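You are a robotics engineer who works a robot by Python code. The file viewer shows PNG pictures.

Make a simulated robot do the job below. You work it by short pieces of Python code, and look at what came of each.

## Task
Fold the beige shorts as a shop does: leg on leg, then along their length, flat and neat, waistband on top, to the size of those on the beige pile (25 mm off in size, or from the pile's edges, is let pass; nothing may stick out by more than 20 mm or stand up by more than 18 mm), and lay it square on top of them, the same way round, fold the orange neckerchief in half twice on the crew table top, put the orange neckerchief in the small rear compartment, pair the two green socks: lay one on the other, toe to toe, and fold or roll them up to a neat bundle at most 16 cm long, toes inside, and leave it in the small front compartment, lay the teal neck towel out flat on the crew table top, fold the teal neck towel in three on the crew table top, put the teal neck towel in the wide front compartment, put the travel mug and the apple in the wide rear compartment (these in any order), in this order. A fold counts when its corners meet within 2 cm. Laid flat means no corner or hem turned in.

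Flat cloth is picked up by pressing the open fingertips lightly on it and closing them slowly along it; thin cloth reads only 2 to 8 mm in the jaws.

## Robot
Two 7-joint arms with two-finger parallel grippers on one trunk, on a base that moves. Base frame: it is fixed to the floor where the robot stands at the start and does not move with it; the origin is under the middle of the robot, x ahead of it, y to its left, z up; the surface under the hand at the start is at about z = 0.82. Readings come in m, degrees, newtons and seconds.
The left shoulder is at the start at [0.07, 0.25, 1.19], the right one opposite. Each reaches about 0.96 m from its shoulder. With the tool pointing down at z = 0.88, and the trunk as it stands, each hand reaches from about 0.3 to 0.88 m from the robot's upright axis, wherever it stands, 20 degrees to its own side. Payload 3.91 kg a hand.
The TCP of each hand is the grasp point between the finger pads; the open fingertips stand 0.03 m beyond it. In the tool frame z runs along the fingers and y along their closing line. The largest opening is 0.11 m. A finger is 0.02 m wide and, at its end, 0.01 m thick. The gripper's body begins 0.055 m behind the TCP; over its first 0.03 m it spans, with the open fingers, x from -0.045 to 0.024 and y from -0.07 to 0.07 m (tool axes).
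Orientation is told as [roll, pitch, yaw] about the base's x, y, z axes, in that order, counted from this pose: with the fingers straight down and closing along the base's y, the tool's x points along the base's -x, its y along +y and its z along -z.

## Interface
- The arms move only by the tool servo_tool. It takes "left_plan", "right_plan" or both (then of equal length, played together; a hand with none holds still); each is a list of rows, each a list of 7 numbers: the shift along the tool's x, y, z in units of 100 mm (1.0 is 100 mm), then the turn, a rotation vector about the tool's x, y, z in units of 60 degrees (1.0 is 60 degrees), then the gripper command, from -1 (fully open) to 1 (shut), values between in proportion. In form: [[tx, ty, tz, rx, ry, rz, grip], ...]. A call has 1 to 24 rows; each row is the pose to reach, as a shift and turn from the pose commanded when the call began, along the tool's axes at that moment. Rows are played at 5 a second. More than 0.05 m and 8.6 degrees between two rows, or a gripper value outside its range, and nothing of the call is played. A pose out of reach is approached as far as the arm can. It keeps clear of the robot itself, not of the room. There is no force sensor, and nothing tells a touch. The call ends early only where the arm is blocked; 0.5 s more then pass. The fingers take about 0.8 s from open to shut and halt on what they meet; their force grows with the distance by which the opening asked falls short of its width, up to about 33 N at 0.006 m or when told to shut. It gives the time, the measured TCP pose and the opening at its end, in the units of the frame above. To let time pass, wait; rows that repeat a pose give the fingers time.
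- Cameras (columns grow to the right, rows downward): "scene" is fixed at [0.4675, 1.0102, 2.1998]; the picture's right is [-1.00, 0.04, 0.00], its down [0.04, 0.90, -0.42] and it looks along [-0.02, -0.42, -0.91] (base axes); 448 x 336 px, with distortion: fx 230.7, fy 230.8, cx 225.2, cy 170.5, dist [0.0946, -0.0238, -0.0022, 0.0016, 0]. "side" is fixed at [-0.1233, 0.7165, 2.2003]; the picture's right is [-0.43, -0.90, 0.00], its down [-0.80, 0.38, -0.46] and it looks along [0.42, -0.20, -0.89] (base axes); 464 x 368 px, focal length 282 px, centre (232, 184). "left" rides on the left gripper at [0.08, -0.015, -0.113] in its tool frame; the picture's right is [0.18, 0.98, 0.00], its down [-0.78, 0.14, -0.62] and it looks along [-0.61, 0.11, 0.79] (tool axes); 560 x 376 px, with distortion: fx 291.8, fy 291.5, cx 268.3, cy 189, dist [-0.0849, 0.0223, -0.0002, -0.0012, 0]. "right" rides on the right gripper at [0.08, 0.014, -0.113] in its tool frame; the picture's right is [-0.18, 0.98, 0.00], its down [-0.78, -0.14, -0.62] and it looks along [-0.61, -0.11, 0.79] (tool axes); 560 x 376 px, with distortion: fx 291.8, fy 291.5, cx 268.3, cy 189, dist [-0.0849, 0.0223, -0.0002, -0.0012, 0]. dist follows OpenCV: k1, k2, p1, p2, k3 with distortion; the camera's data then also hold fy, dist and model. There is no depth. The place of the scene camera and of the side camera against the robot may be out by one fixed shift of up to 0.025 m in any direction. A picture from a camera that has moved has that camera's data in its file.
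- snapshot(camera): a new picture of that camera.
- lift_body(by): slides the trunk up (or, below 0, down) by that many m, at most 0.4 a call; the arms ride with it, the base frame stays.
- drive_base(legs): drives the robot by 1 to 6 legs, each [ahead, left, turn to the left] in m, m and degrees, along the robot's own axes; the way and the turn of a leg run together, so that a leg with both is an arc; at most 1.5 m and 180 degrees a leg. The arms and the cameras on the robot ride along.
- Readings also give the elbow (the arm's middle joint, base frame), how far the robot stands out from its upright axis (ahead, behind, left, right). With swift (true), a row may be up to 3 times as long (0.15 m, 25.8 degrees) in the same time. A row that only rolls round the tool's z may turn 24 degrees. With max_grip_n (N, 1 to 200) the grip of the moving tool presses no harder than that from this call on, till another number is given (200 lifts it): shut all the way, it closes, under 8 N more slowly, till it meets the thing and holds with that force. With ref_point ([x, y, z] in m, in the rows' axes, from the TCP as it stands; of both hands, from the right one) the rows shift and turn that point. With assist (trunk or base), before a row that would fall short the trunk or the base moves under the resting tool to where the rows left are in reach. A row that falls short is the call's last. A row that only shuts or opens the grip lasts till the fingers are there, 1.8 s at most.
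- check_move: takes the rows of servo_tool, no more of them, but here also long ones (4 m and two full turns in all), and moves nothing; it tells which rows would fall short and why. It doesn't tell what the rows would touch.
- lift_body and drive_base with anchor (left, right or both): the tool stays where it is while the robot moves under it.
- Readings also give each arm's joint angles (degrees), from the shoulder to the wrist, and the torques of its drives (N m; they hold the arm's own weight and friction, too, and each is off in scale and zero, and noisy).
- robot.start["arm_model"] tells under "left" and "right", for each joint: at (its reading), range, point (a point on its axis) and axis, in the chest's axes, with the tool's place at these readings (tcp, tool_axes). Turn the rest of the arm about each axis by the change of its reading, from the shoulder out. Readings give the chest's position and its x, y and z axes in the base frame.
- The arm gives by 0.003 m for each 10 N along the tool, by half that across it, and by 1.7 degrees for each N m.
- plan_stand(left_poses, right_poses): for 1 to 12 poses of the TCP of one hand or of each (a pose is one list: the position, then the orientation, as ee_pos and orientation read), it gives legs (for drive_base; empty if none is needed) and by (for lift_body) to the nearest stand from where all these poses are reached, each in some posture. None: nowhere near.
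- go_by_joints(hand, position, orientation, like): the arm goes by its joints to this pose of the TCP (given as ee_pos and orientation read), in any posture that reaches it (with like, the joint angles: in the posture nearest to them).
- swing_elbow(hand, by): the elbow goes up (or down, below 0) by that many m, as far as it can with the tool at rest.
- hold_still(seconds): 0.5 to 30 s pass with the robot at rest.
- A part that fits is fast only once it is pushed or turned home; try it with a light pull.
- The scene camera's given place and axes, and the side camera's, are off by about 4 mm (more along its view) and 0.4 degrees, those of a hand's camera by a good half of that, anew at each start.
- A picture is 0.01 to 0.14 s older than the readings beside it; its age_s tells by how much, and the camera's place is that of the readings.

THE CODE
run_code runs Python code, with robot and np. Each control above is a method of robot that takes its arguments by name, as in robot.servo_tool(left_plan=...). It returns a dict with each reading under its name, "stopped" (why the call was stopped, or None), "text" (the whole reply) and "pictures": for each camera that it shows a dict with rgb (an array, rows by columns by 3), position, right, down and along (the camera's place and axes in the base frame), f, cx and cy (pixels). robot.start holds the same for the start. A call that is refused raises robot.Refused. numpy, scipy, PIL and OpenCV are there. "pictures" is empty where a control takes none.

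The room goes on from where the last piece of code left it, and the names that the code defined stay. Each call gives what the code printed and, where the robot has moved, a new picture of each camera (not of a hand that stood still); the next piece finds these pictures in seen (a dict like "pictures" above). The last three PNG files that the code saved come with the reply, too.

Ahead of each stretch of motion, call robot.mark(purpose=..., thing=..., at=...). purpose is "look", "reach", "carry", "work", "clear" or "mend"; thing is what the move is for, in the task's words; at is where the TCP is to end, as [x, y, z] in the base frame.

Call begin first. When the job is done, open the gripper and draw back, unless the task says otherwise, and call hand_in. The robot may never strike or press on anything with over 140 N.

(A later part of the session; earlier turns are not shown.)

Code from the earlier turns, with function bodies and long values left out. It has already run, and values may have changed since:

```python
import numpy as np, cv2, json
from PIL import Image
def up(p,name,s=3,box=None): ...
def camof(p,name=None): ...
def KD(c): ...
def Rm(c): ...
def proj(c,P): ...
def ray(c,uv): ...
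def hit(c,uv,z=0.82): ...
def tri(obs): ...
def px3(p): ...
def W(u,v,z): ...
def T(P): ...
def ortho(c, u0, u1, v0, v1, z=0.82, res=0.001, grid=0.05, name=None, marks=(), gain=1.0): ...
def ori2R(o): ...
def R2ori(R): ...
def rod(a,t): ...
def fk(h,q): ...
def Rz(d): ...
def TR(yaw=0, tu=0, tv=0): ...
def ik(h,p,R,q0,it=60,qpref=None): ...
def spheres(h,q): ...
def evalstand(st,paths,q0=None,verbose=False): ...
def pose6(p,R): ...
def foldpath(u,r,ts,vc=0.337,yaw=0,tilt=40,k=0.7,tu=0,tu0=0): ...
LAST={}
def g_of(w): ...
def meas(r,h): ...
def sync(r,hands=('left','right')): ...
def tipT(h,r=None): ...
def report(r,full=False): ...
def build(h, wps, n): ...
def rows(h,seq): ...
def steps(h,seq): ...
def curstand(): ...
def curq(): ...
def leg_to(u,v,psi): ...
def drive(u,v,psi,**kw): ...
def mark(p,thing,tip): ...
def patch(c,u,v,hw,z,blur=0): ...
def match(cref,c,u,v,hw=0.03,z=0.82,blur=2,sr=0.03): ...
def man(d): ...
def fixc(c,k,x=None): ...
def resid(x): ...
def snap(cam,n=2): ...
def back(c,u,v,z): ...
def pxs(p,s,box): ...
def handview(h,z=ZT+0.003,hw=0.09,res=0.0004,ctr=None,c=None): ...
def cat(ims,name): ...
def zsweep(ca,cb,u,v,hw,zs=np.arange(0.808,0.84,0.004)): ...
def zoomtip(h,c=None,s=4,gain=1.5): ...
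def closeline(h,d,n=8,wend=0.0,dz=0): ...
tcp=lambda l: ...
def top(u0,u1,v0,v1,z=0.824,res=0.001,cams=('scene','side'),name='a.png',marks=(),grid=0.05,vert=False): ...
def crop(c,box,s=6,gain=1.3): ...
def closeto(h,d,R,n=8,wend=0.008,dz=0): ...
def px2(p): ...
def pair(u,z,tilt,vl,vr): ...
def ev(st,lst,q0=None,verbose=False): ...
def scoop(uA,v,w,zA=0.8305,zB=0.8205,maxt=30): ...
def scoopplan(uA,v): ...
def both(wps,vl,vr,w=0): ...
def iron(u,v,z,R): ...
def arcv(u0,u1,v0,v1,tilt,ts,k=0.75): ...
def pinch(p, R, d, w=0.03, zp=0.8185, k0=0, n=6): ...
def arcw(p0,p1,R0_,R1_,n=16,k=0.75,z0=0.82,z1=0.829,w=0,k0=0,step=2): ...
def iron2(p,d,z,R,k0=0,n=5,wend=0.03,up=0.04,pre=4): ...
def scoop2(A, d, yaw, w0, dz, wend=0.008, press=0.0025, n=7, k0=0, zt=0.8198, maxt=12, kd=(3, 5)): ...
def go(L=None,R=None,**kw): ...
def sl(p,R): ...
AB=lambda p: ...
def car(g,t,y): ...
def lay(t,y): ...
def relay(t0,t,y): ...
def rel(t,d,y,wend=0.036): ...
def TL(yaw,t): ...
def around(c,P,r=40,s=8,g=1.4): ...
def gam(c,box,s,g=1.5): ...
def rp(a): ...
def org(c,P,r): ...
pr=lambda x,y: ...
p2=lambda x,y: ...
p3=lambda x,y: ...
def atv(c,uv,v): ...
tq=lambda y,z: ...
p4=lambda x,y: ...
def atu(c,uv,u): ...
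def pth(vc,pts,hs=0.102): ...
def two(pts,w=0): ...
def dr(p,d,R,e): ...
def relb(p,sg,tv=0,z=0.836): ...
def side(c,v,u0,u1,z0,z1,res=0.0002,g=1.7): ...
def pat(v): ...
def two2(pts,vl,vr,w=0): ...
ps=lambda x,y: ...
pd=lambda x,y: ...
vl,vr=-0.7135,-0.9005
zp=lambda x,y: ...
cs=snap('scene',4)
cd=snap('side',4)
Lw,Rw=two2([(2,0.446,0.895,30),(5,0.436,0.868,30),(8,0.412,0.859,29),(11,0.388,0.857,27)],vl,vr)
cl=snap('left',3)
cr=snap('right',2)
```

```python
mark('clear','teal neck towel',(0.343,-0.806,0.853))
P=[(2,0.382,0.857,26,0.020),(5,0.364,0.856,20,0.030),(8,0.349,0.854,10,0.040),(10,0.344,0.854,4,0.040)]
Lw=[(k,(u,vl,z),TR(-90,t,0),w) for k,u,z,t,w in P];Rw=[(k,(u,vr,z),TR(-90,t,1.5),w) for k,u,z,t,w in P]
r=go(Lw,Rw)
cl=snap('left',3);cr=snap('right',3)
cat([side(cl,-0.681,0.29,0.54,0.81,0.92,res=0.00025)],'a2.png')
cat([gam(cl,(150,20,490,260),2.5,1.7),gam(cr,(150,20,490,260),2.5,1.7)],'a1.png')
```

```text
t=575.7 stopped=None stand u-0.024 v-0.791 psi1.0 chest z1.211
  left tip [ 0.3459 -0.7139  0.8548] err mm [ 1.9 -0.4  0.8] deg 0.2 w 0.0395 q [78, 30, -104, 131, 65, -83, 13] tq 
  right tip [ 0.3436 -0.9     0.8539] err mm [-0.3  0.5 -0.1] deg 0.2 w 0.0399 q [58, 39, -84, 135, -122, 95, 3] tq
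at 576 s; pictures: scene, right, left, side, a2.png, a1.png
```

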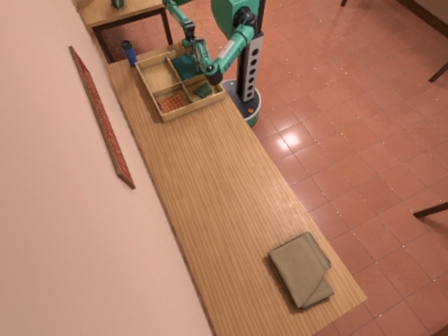

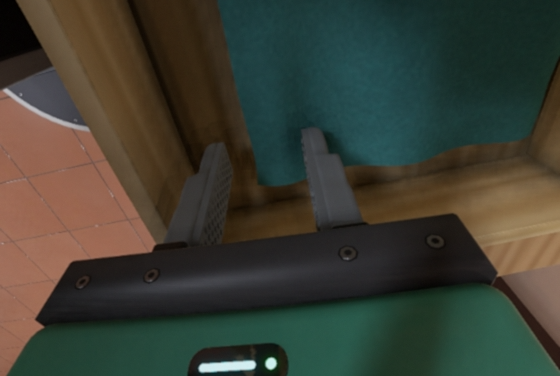

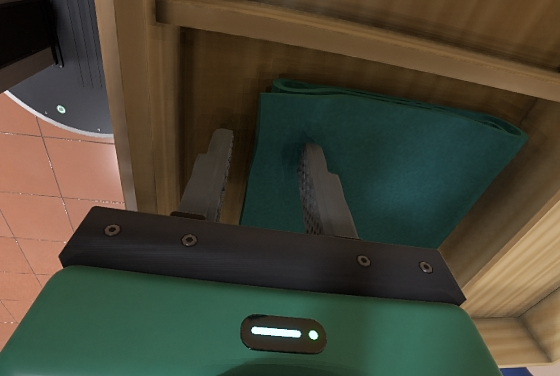

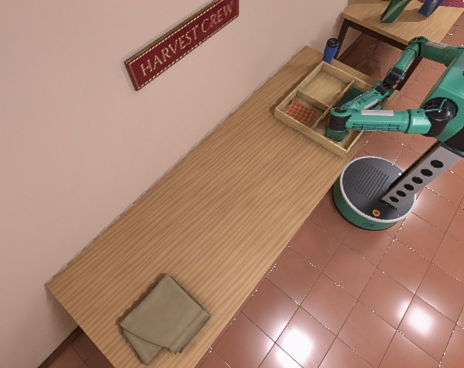

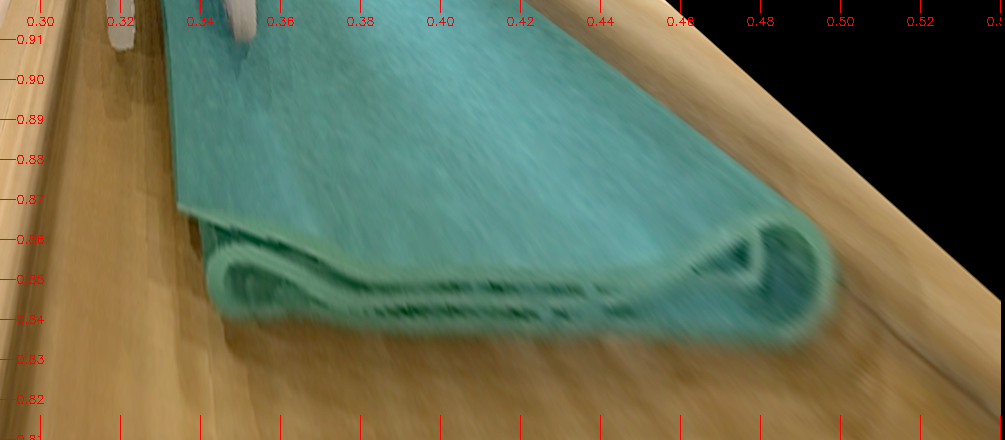

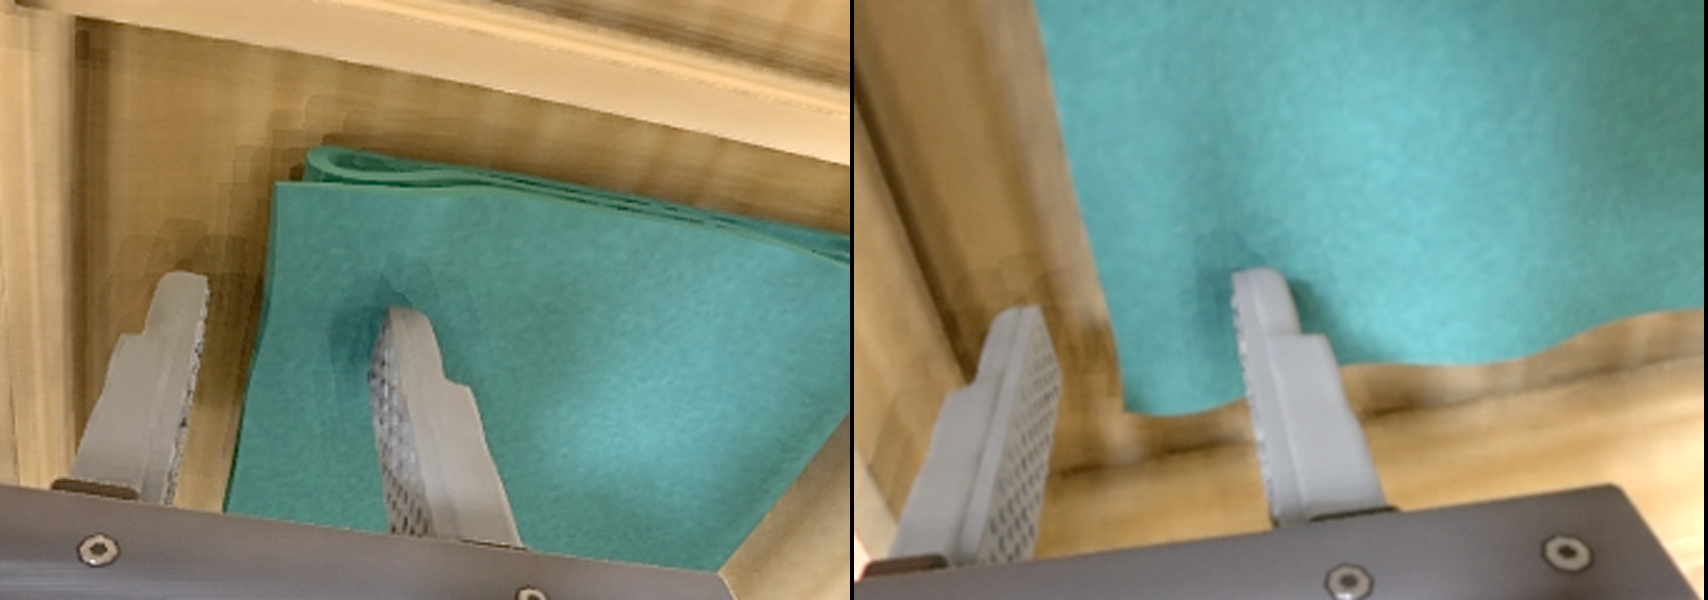

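```python
cl=snap('left',8);cr=snap('right',4)
Image.fromarray(gam(cl,(440,95,550,175),11,2.3)).save('a1.png')
Image.fromarray(side(cl,-0.683,0.42,0.53,0.82,0.88,res=0.0001,g=2.2)).save('a2.png')
Image.fromarray(gam(cr,(0,0,560,376),2.5,1.8)).save('a3.png')
```

```text
at 576 s; pictures: a1.png, a2.png, a3.png
```

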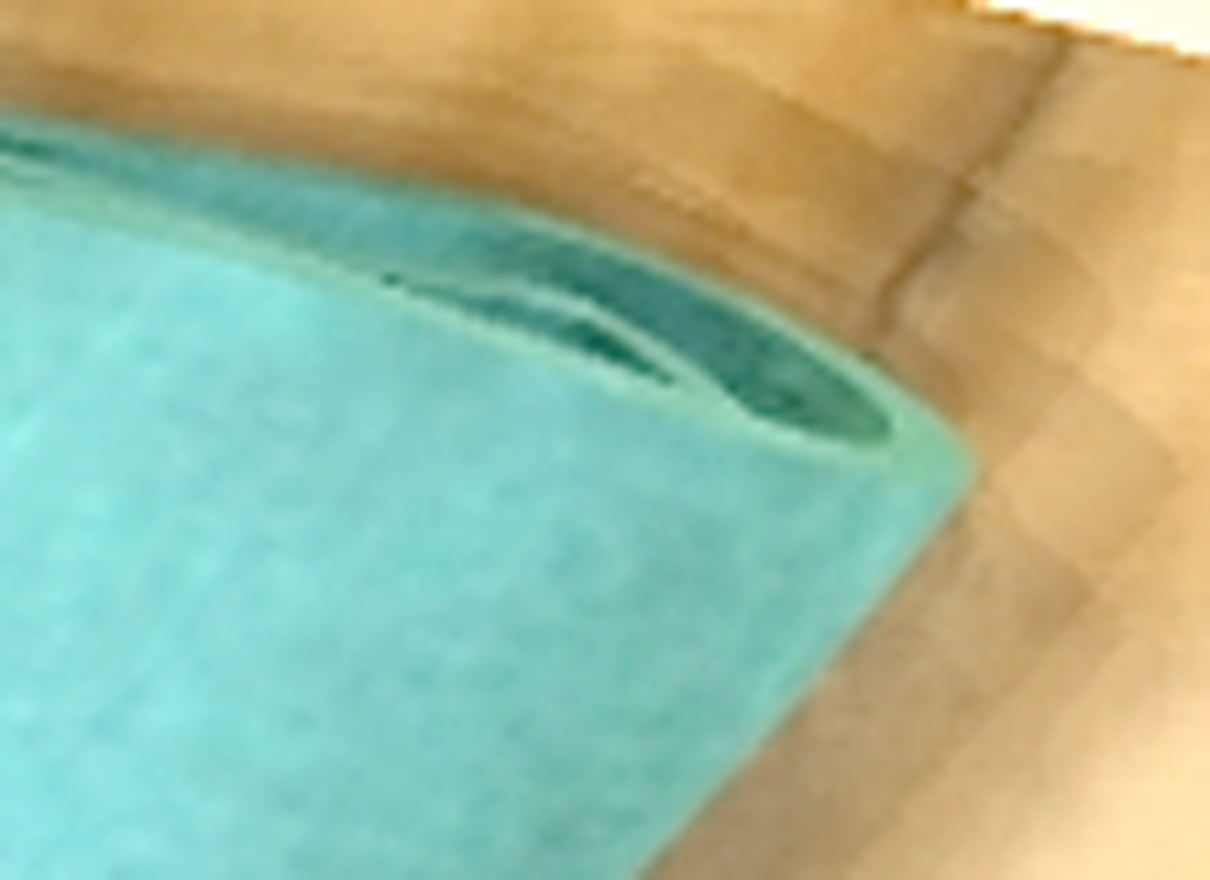

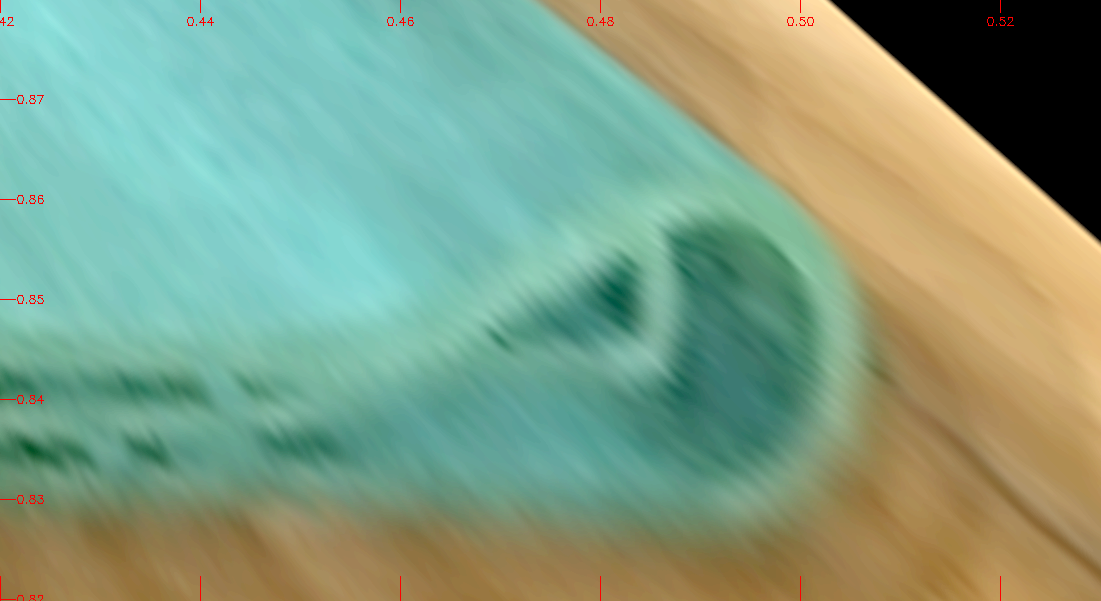

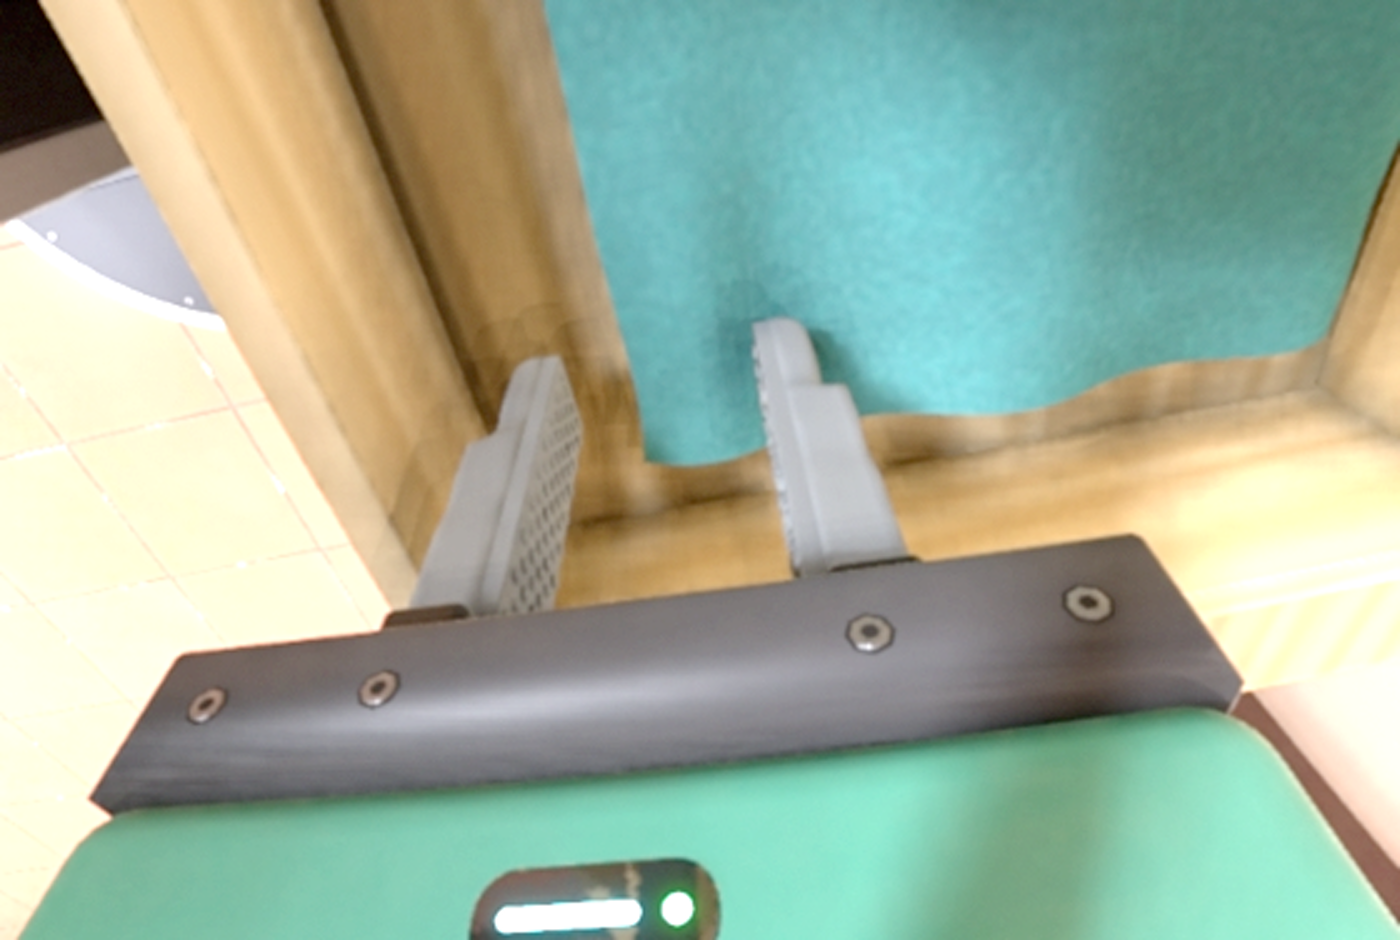

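```python
for p in [(1330,340),(1365,240),(1398,150)]: print('R',T(hit(cr,(p[0]/2.5,p[1]/2.5),0.858)))
for p in [(975,465),(820,655),(645,870)]: print('L',T(hit(cl,(440+p[0]/11,95+p[1]/11),0.858)))
for p in [(450,232),(470,205)]: print('L',T(hit(cl,p,0.858)))
for p in [(648,462),(600,250),(548,10)]: print('R hem',T(hit(cr,(p[0]/2.5,p[1]/2.5),0.853)))
for p in [(275,183),(265,320),(235,500)]: print('L hem',T(hit(cl,(150+p[0]/2.5,20+p[1]/2.5),0.853)))
edge=[(648,462),(700,465),(760,450),(865,415),(950,415),(1020,412),(1080,392),(1140,370),(1250,357),(1325,343)]
for vv in(-0.926,-0.93):print(vv,[atv(cr,(p[0]/2.5,p[1]/2.5),vv)[[0,2]].round(3).tolist() for p in edge])
```

```text
R [ 0.499  -0.9248  0.858 ]
R [ 0.4984 -0.9001  0.858 ]
R [ 0.4982 -0.8812  0.858 ]
L [ 0.5019 -0.6832  0.858 ]
L [ 0.5014 -0.6959  0.858 ]
L [ 0.5009 -0.7115  0.858 ]
L [ 0.4983 -0.7679  0.858 ]
L [ 0.4972 -0.7397  0.858 ]
R hem [ 0.3327 -0.9276  0.853 ]
R hem [ 0.3335 -0.8739  0.853 ]
R hem [ 0.3345 -0.8305  0.853 ]
L hem [ 0.3359 -0.6868  0.853 ]
L hem [ 0.3389 -0.719   0.853 ]
L hem [ 0.3394 -0.7773  0.853 ]
-0.926 [[0.333, 0.855], [0.345, 0.86], [0.36, 0.859], [0.386, 0.852], [0.405, 0.859], [0.42, 0.862], [0.436, 0.859], [0.454, 0.854], [0.48, 0.857], [0.499, 0.857]]
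-0.93 [[0.332, 0.849], [0.345, 0.855], [0.36, 0.853], [0.388, 0.846], [0.407, 0.853], [0.423, 0.857], [0.44, 0.853], [0.458, 0.849], [0.485, 0.852], [0.505, 0.851]]
at 576 s; pictures: none, as the robot has not moved
```

```python
mark('work','teal neck towel',(0.497,-0.806,0.844))
P=[(2,0.353,0.878,4,0.034),(6,0.45,0.884,4,0.004),(8,0.474,0.874,4,0.002),(9,0.479,0.864,4,0.002),(10,0.484,0.857,4,0.002),(11,0.490,0.853,4,0.002),(12,0.495,0.848,4,0.002),(13,0.497,0.844,4,0.002),(15,0.497,0.8435,4,0.002),(18,0.492,0.885,4,0.002),(20,0.475,0.905,4,0.01)]
Lw=[(k,(u,vl,z),TR(-90,t,0),w) for k,u,z,t,w in P];Rw=[(k,(u,vr,z),TR(-90,t,1.5),w) for k,u,z,t,w in P]
r=go(Lw,Rw)
cl=snap('left',5);cr=snap('right',3)
cat([side(cl,-0.682,0.30,0.55,0.81,0.90,res=0.0002)],'a2.png')
cat([gam(cl,(60,0,420,240),2.5,1.7),gam(cr,(60,20,420,260),2.5,1.7)],'a1.png')
```

```text
t=580.3 stopped=None stand u-0.024 v-0.791 psi1.0 chest z1.212
  left tip [ 0.4766 -0.713   0.9068] err mm [1.6 0.4 1.8] deg 0.1 w 0.0097 q [85, 30, -98, 113, 78, -82, -6] tq 
  right tip [ 0.4747 -0.8985  0.9053] err mm [-0.4  2.   0.3] deg 0.3 w 0.01 q [67, 37, -77, 118, -111, 94, -12] tq
at 580 s; pictures: scene, right, left, side, a2.png, a1.png
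```

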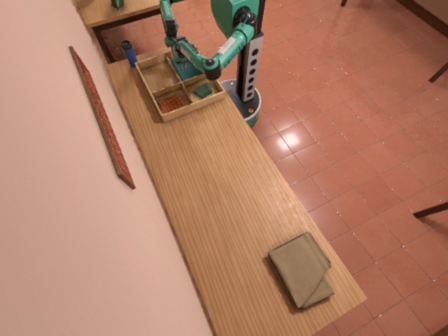

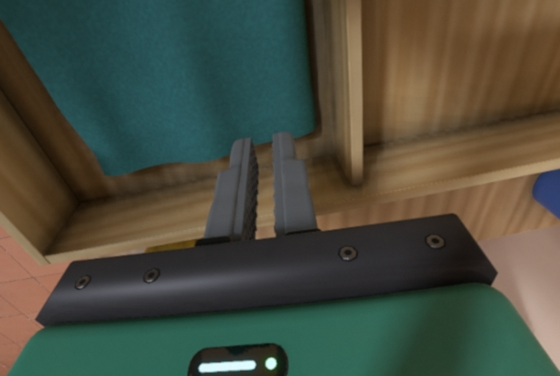

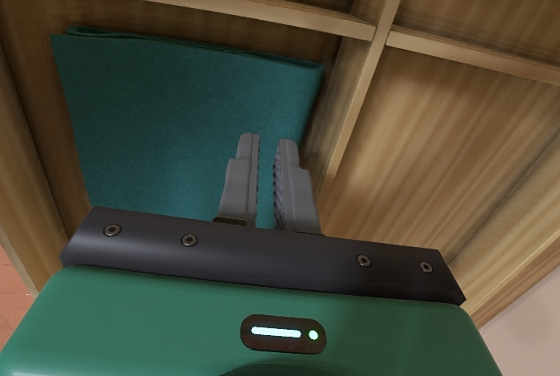

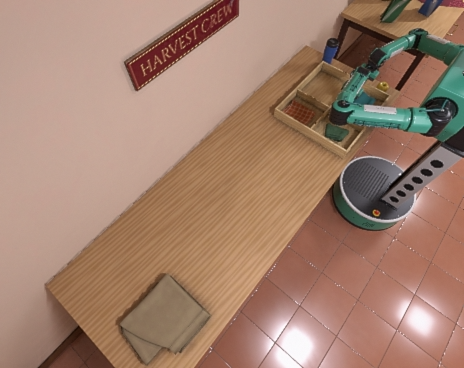

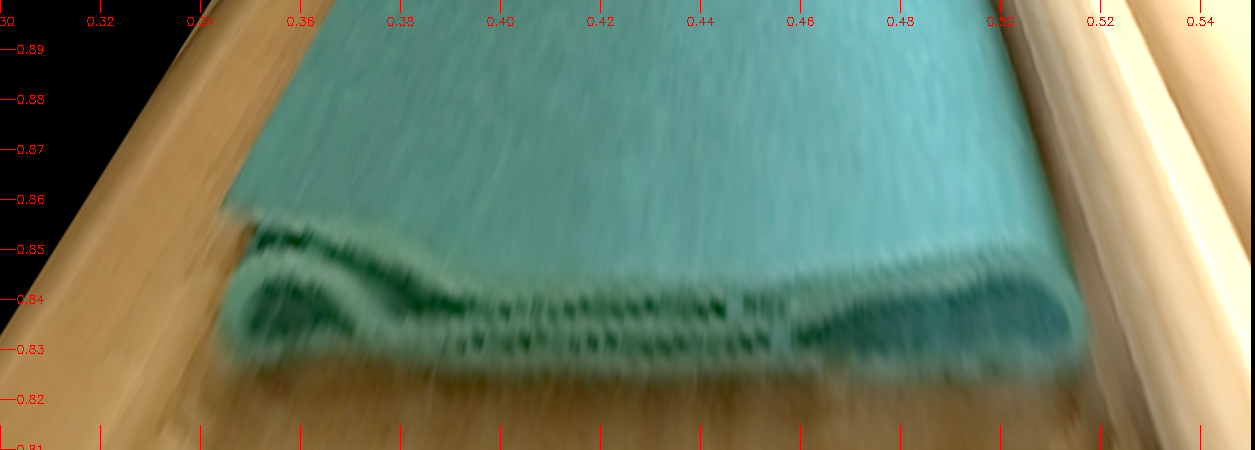

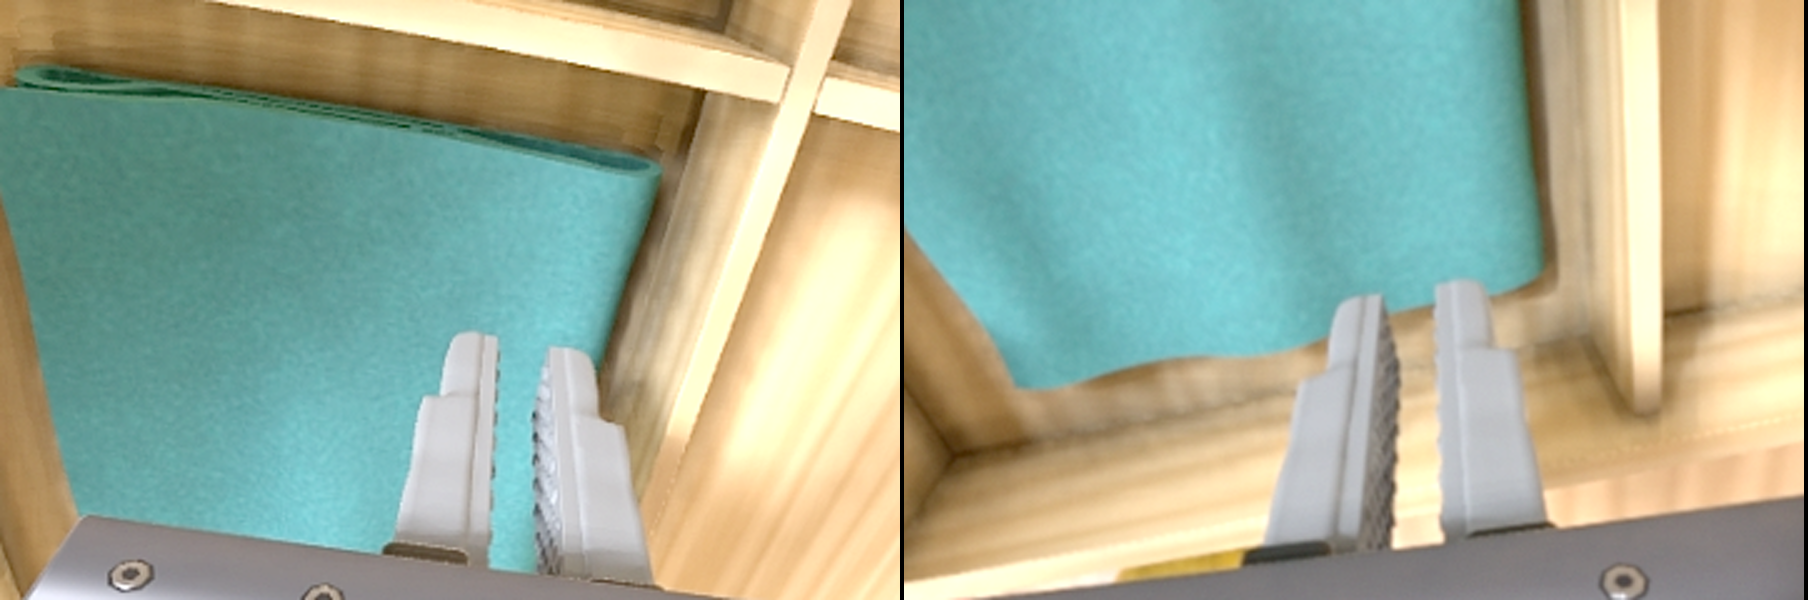

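```python
cs=snap('scene',4);cd=snap('side',4)
cat([around(cs,(0.357,-1.05,0.855),20,14),around(cd,(0.357,-1.05,0.855),20,14)],'a1.png')
cat([around(cs,(0.785,-1.055,0.91),20,14),around(cd,(0.785,-1.055,0.91),20,14)],'a2.png')
Lw=[(3,(0.46,-0.70,0.965),TR(-85,4,0),0.04),(14,(0.37,-0.50,1.02),TR(-20,0,0),0.08)]
Rw=[(3,(0.46,-0.91,0.955),TR(-85,4,0),0.04),(14,(0.357,-1.05,0.945),TR(-20,0,0),0.10)]
go(Lw,Rw,dry=True)
```

```text
steps {'left': [0.026, 7.353], 'right': [0.023, 7.356]} n 14
model err,arm gap,chest gap,margin [0.0, 0.036, 0.146, 6.0]
every row is in reach
at 580 s; pictures: scene, side, a1.png, a2.png
```

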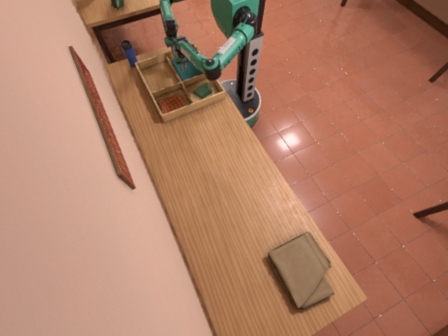

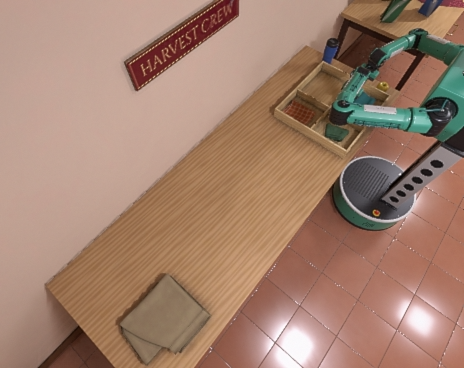

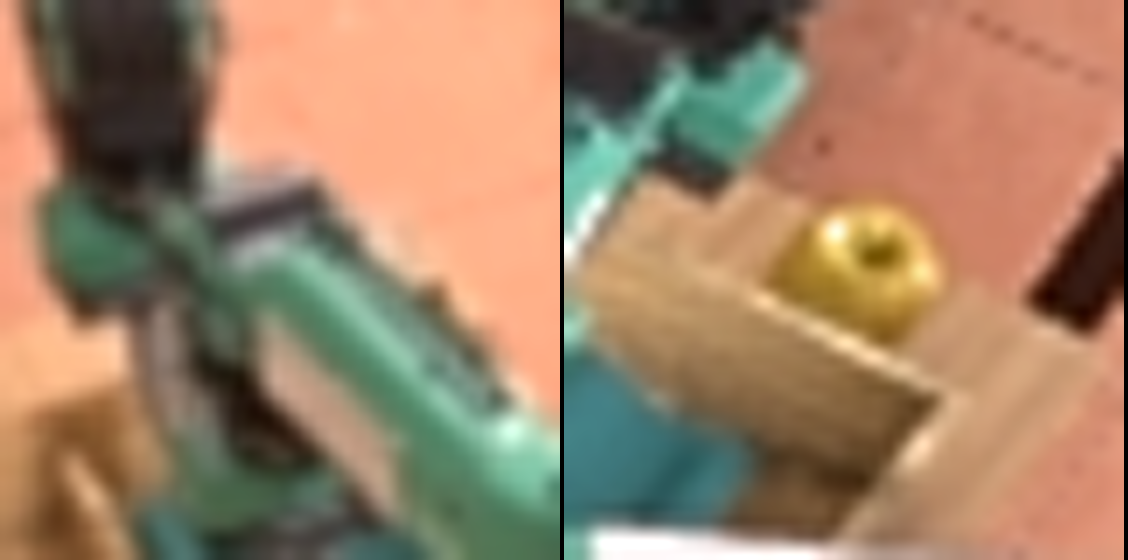

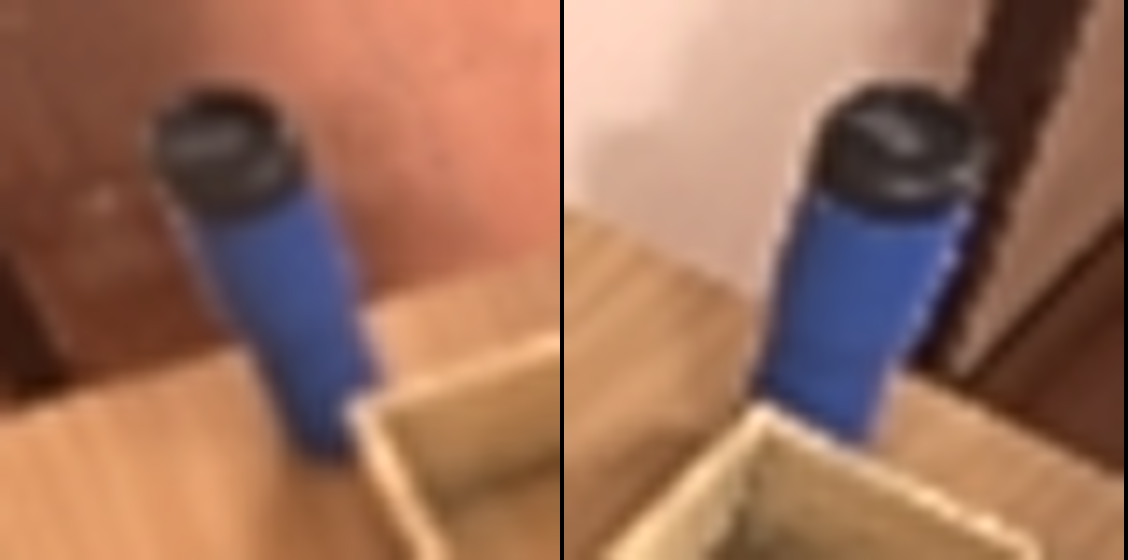

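```python
mark('reach','apple',(0.357,-1.05,0.945))
r=go(Lw,Rw)
cl=snap('left',3);cr=snap('right',5);cA=cr
Image.fromarray(gam(cr,(0,0,560,376),2.5,1.3)).save('a1.png')
cat([side(cr,-0.929,0.30,0.55,0.81,0.90,res=0.0002,g=1.5)],'a2.png')
```

```text
t=583.6 stopped=None stand u-0.024 v-0.791 psi1.0 chest z1.215
  left tip [ 0.371  -0.4989  1.0218] err mm [0.9 1.1 1.8] deg 0.4 w 0.0798 q [94, 69, -89, 136, 94, -92, 45] tq 
  right tip [ 0.357  -1.0496  0.9451] err mm [-0.1  0.4  0.1] deg 0.3 w 0.1 q [69, 66, -76, 139, -100, 92, -87] tq
at 584 s; pictures: scene, right, left, side, a1.png, a2.png
```

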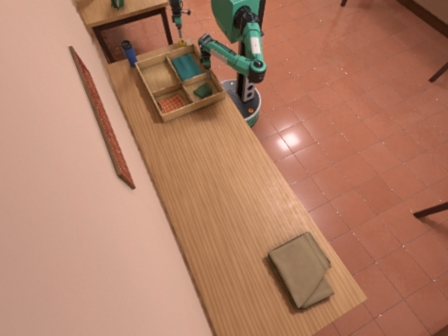

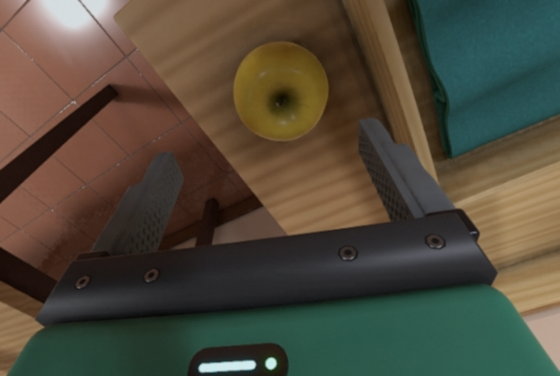

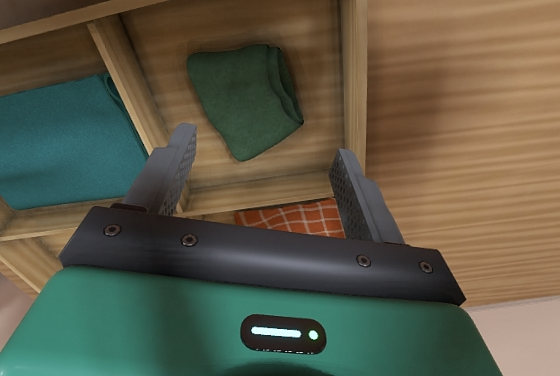

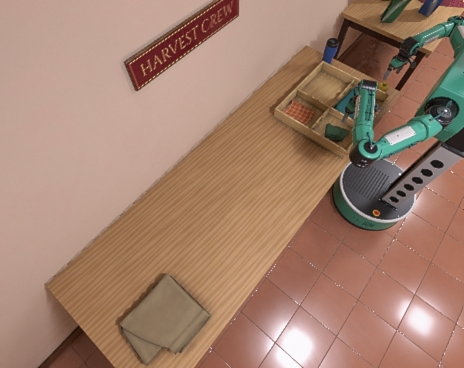

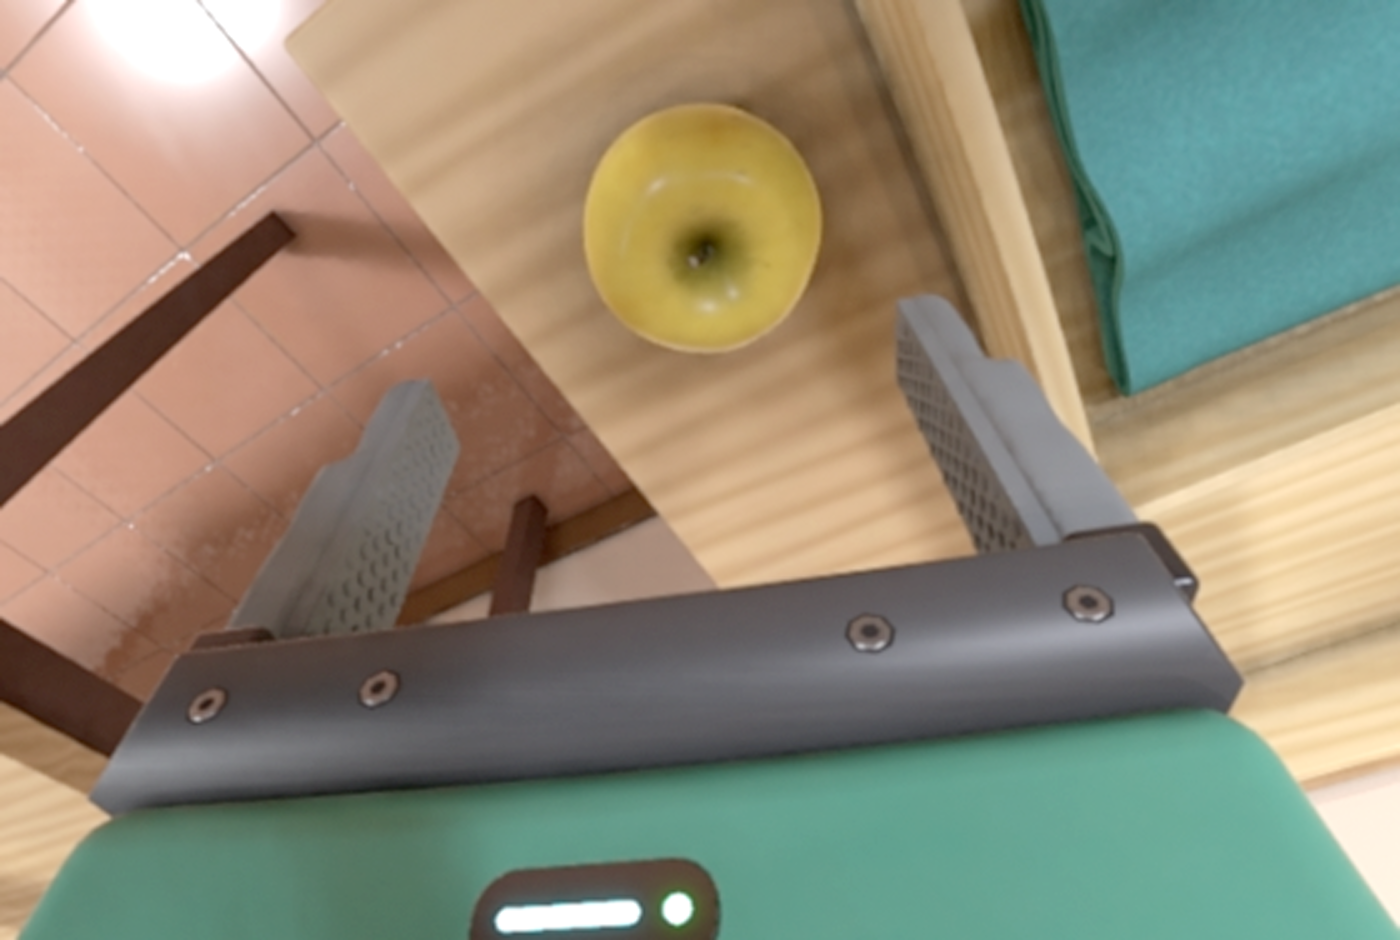

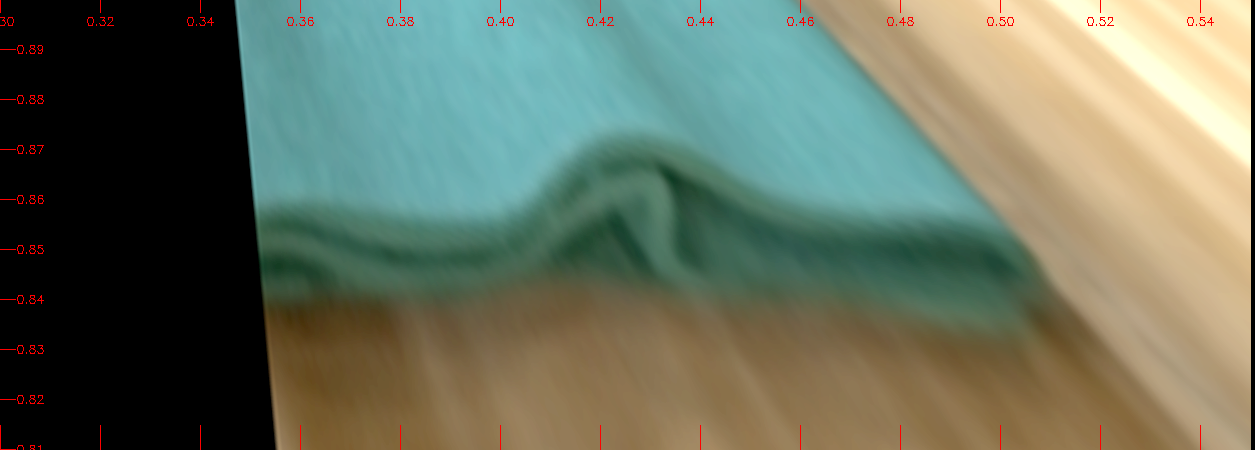

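```python
cr=snap('right',12);cA=cr
Image.fromarray(np.rot90(gam(cr,(395,0,480,170),9,2.4)).copy()).save('a1.png')
cat([side(cr,-0.925,0.34,0.53,0.81,0.885,res=0.00012,g=2.4)],'a2.png')
print(T(cr['position']))
```

```text
[ 0.2858 -1.01    1.0876]
at 584 s; pictures: a1.png, a2.png
```

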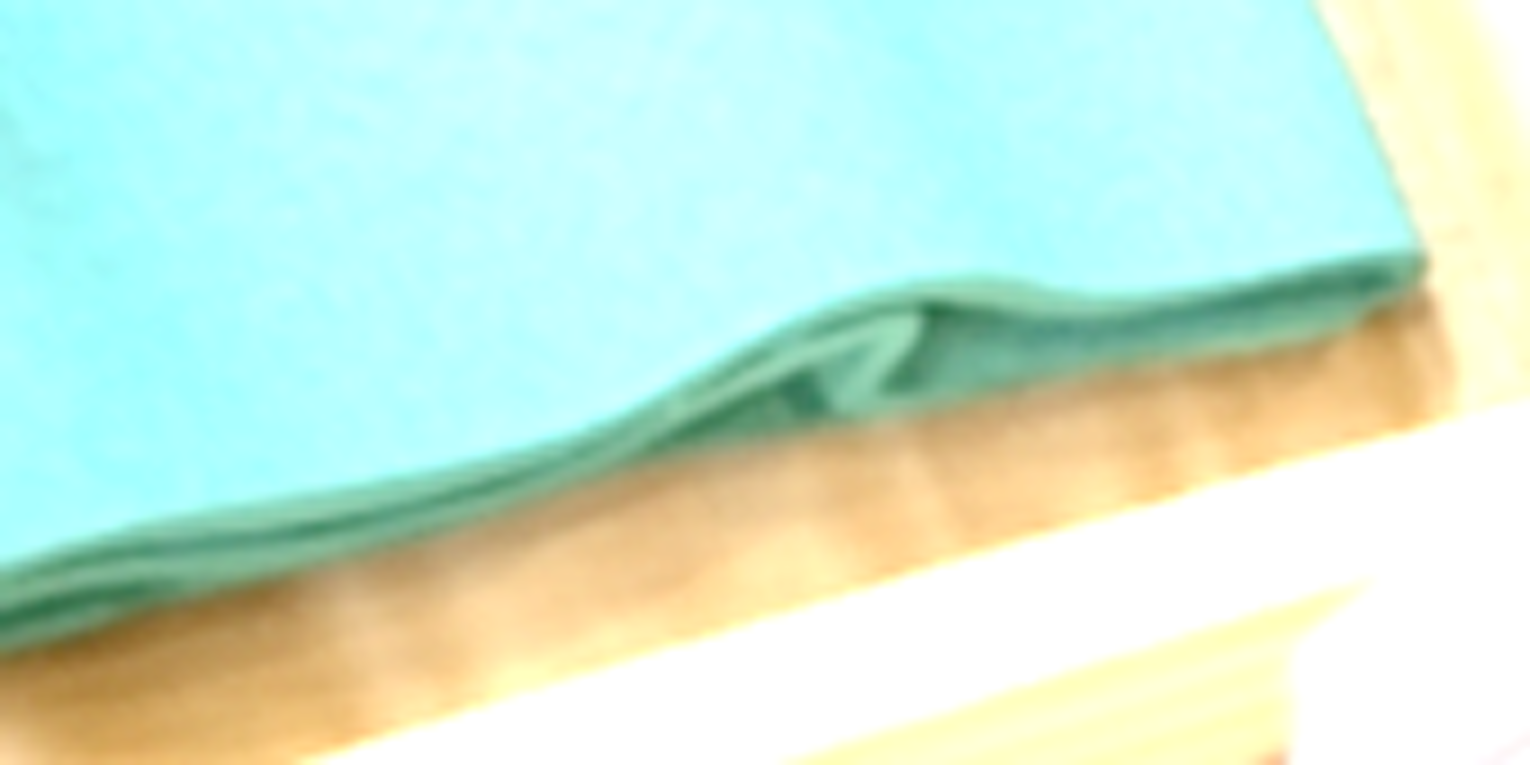

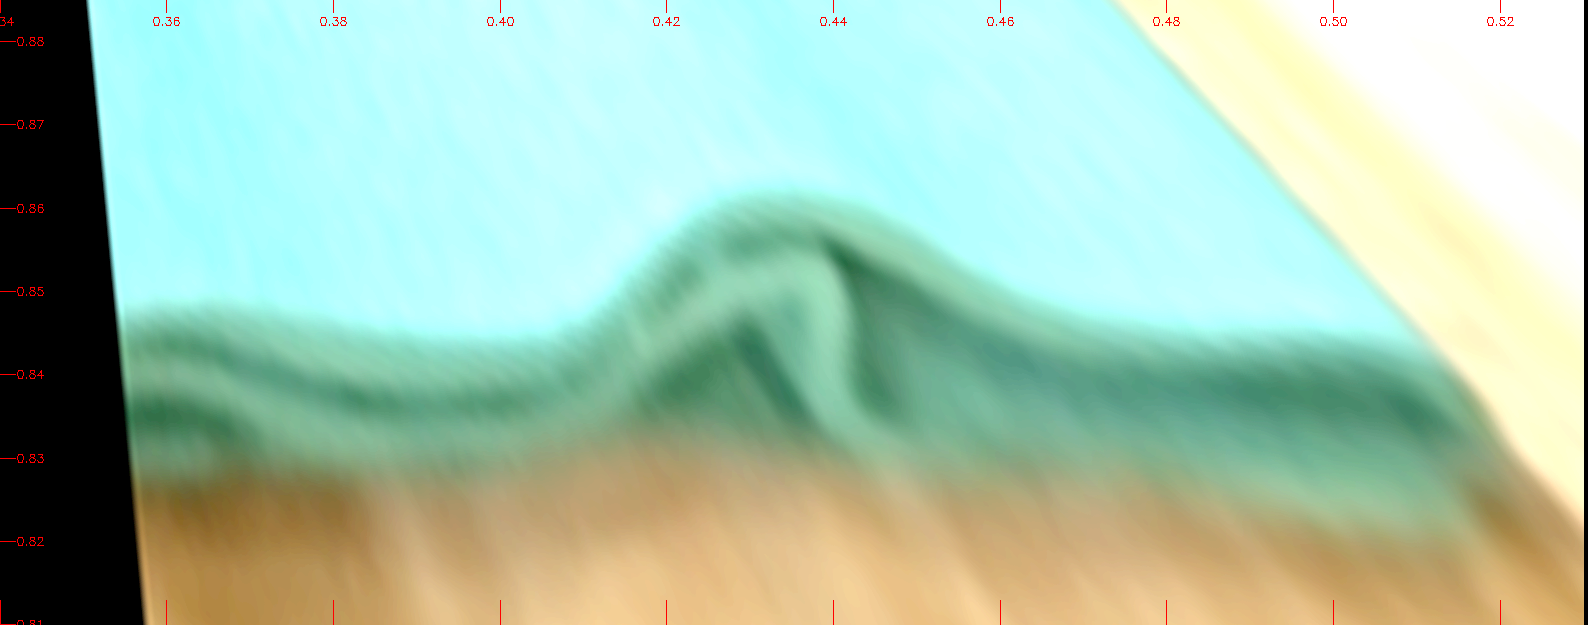

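```python
im=cr['rgb'].astype(float)
hsv=cv2.cvtColor(cr['rgb'],cv2.COLOR_RGB2HSV)
m=((hsv[...,0]>18)&(hsv[...,0]<40)&(hsv[...,1]>150)).astype(np.uint8);m[:, :225]=0;m[:,340:]=0;m[150:]=0;m[:35]=0
cn=max(cv2.findContours(m,cv2.RETR_EXTERNAL,cv2.CHAIN_APPROX_NONE)[0],key=len)[:,0].astype(float)
d=ray(cr,cn);d/=np.linalg.norm(d,axis=1)[:,None]
a=np.linalg.lstsq(d,np.ones(len(d)),rcond=None)[0];ca=1/np.linalg.norm(a);a*=ca;al=np.arccos(ca)
print('half angle',np.degrees(al),cn.min(0),cn.max(0))
for zc in(0.85,0.855,0.86):
    t=(zc-cr['position'][2])/a[2];print(zc,T(cr['position']+a*t),'dia',2*t*np.sin(al))
cs=snap('scene',6);cd=snap('side',6)
cat([ortho(cs,0.26,0.80,-1.0,-0.40,0.845,0.0008,gain=1.5),ortho(cd,0.26,0.80,-1.0,-0.40,0.845,0.0008,gain=1.5)],'a1.png')
```

```text
half angle 8.541975646759054 [234.  45.] [327. 138.]
0.85 [ 0.3652 -1.0444  0.85  ] dia 0.07511547771180625
0.855 [ 0.3635 -1.0437  0.855 ] dia 0.0735346718811612
0.86 [ 0.3618 -1.043   0.86  ] dia 0.07195386605051614
at 584 s; pictures: a1.png
```

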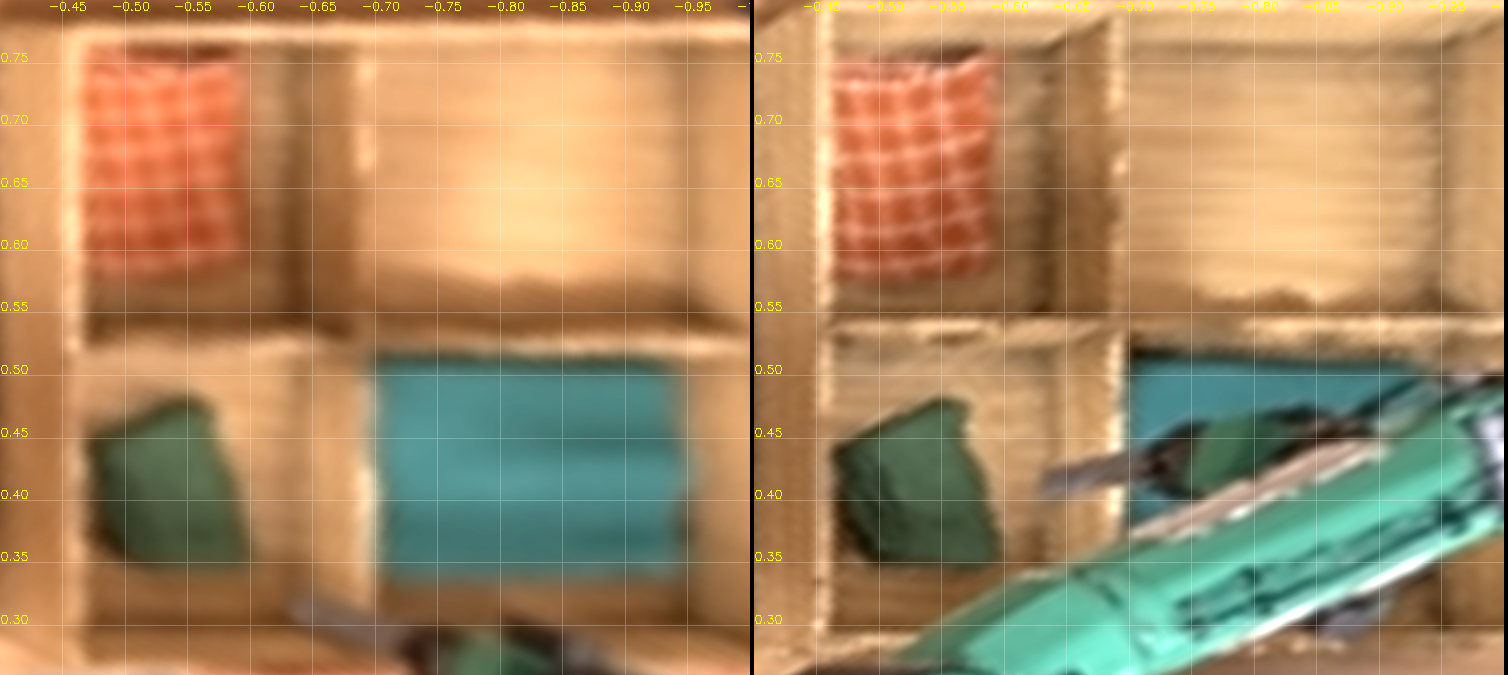

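```python
print([T(hit(cr,(x/2.5,y/2.5),0.82)).round(3) for x,y in[(855,10),(905,140),(950,255)]])
A=(0.362,-1.044)
mark('reach','apple',(A[0],A[1],0.832))
Rw=[(3,(A[0],A[1],0.905),TR(-38),0.102),(9,(A[0],A[1],0.832),TR(-40),0.102),(10,None,None,0.102),(11,None,None,0.0)]
r=go(None,Rw,max_grip_n=15)
cr=snap('right',2);Image.fromarray(gam(cr,(0,0,560,376),1.5,1.3)).save('a1.png')
```

```text
[array([ 0.336, -0.97 ,  0.82 ]), array([ 0.382, -0.97 ,  0.82 ]), array([ 0.431, -0.969,  0.82 ])]
t=588.0 stopped=None stand u-0.024 v-0.791 psi1.0 chest z1.211
  left tip [ 0.3712 -0.499   1.0214] err mm [1.1 1.1 1.4] deg 0.2 w 0.0798 q [96, 69, -90, 136, 95, -92, 45] tq 
  right tip [ 0.3625 -1.0443  0.8318] err mm [ 0.6 -0.3 -0.2] deg 0.1 w 0.071 q [58, 63, -85, 133, -116, 83, -68] tq
at 588 s; pictures: scene, right, side, a1.png
```

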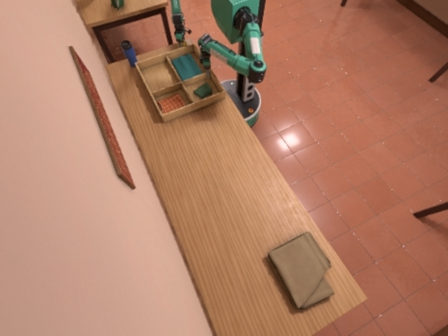

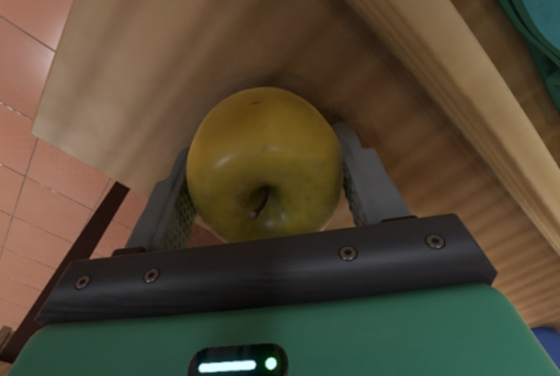

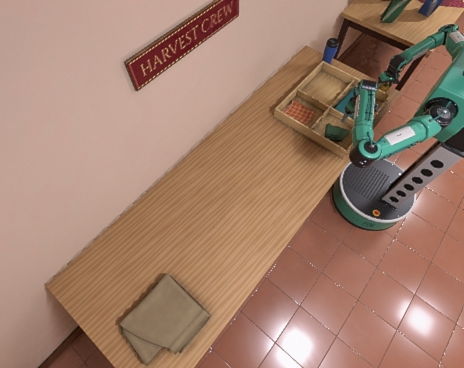

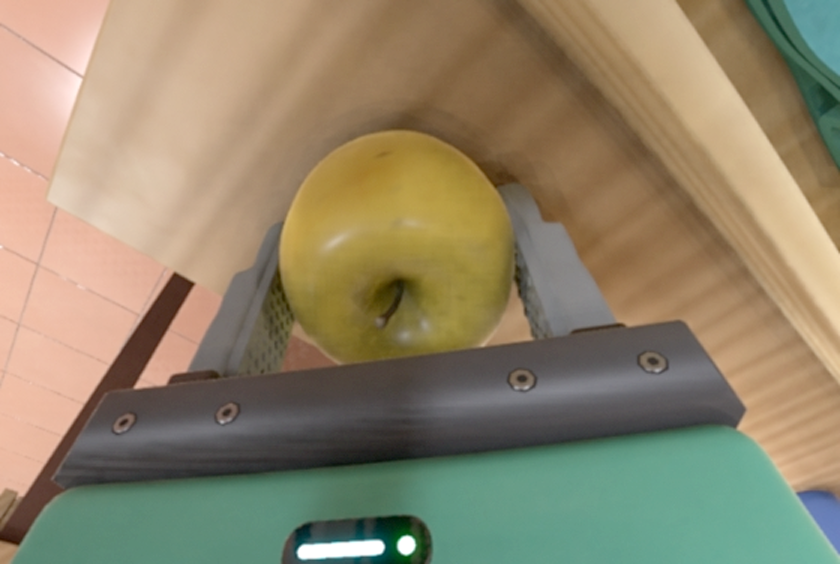

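```python
B=(0.64,-0.755)
mark('carry','apple',(B[0],B[1],0.8435))
Rw=[(4,(0.372,-1.04,0.915),TR(-40),0),(7,(0.44,-0.97,0.945),TR(-40),0),(13,(0.605,-0.79,0.938),TR(-40),0),(16,(B[0],B[1],0.895),TR(-40),0),(19,(B[0],B[1],0.853),TR(-40),0),(21,(B[0],B[1],0.8432),TR(-40),0)]
go(None,Rw,dry=True)
r=go(None,Rw)
cr=snap('right',2);Image.fromarray(gam(cr,(0,0,560,376),1.5,1.3)).save('a1.png')
```

```text
steps {'right': [0.047, 0.0]} n 21
model err,arm gap,chest gap,margin [0.0, 0.2, 0.156, 9.0]
every row is in reach
t=593.3 stopped=None stand u-0.024 v-0.791 psi1.0 chest z1.212
  left tip [ 0.3713 -0.4977  1.0206] err mm [1.2 2.3 0.6] deg 0.2 w 0.0798 q [96, 69, -90, 136, 95, -92, 46] tq 
  right tip [ 0.6393 -0.7545  0.842 ] err mm [-0.7  0.5 -1.2] deg 0.2 w 0.071 q [73, 7, -84, 66, -108, 86, -80] tq
at 593 s; pictures: scene, right, side, a1.png
```

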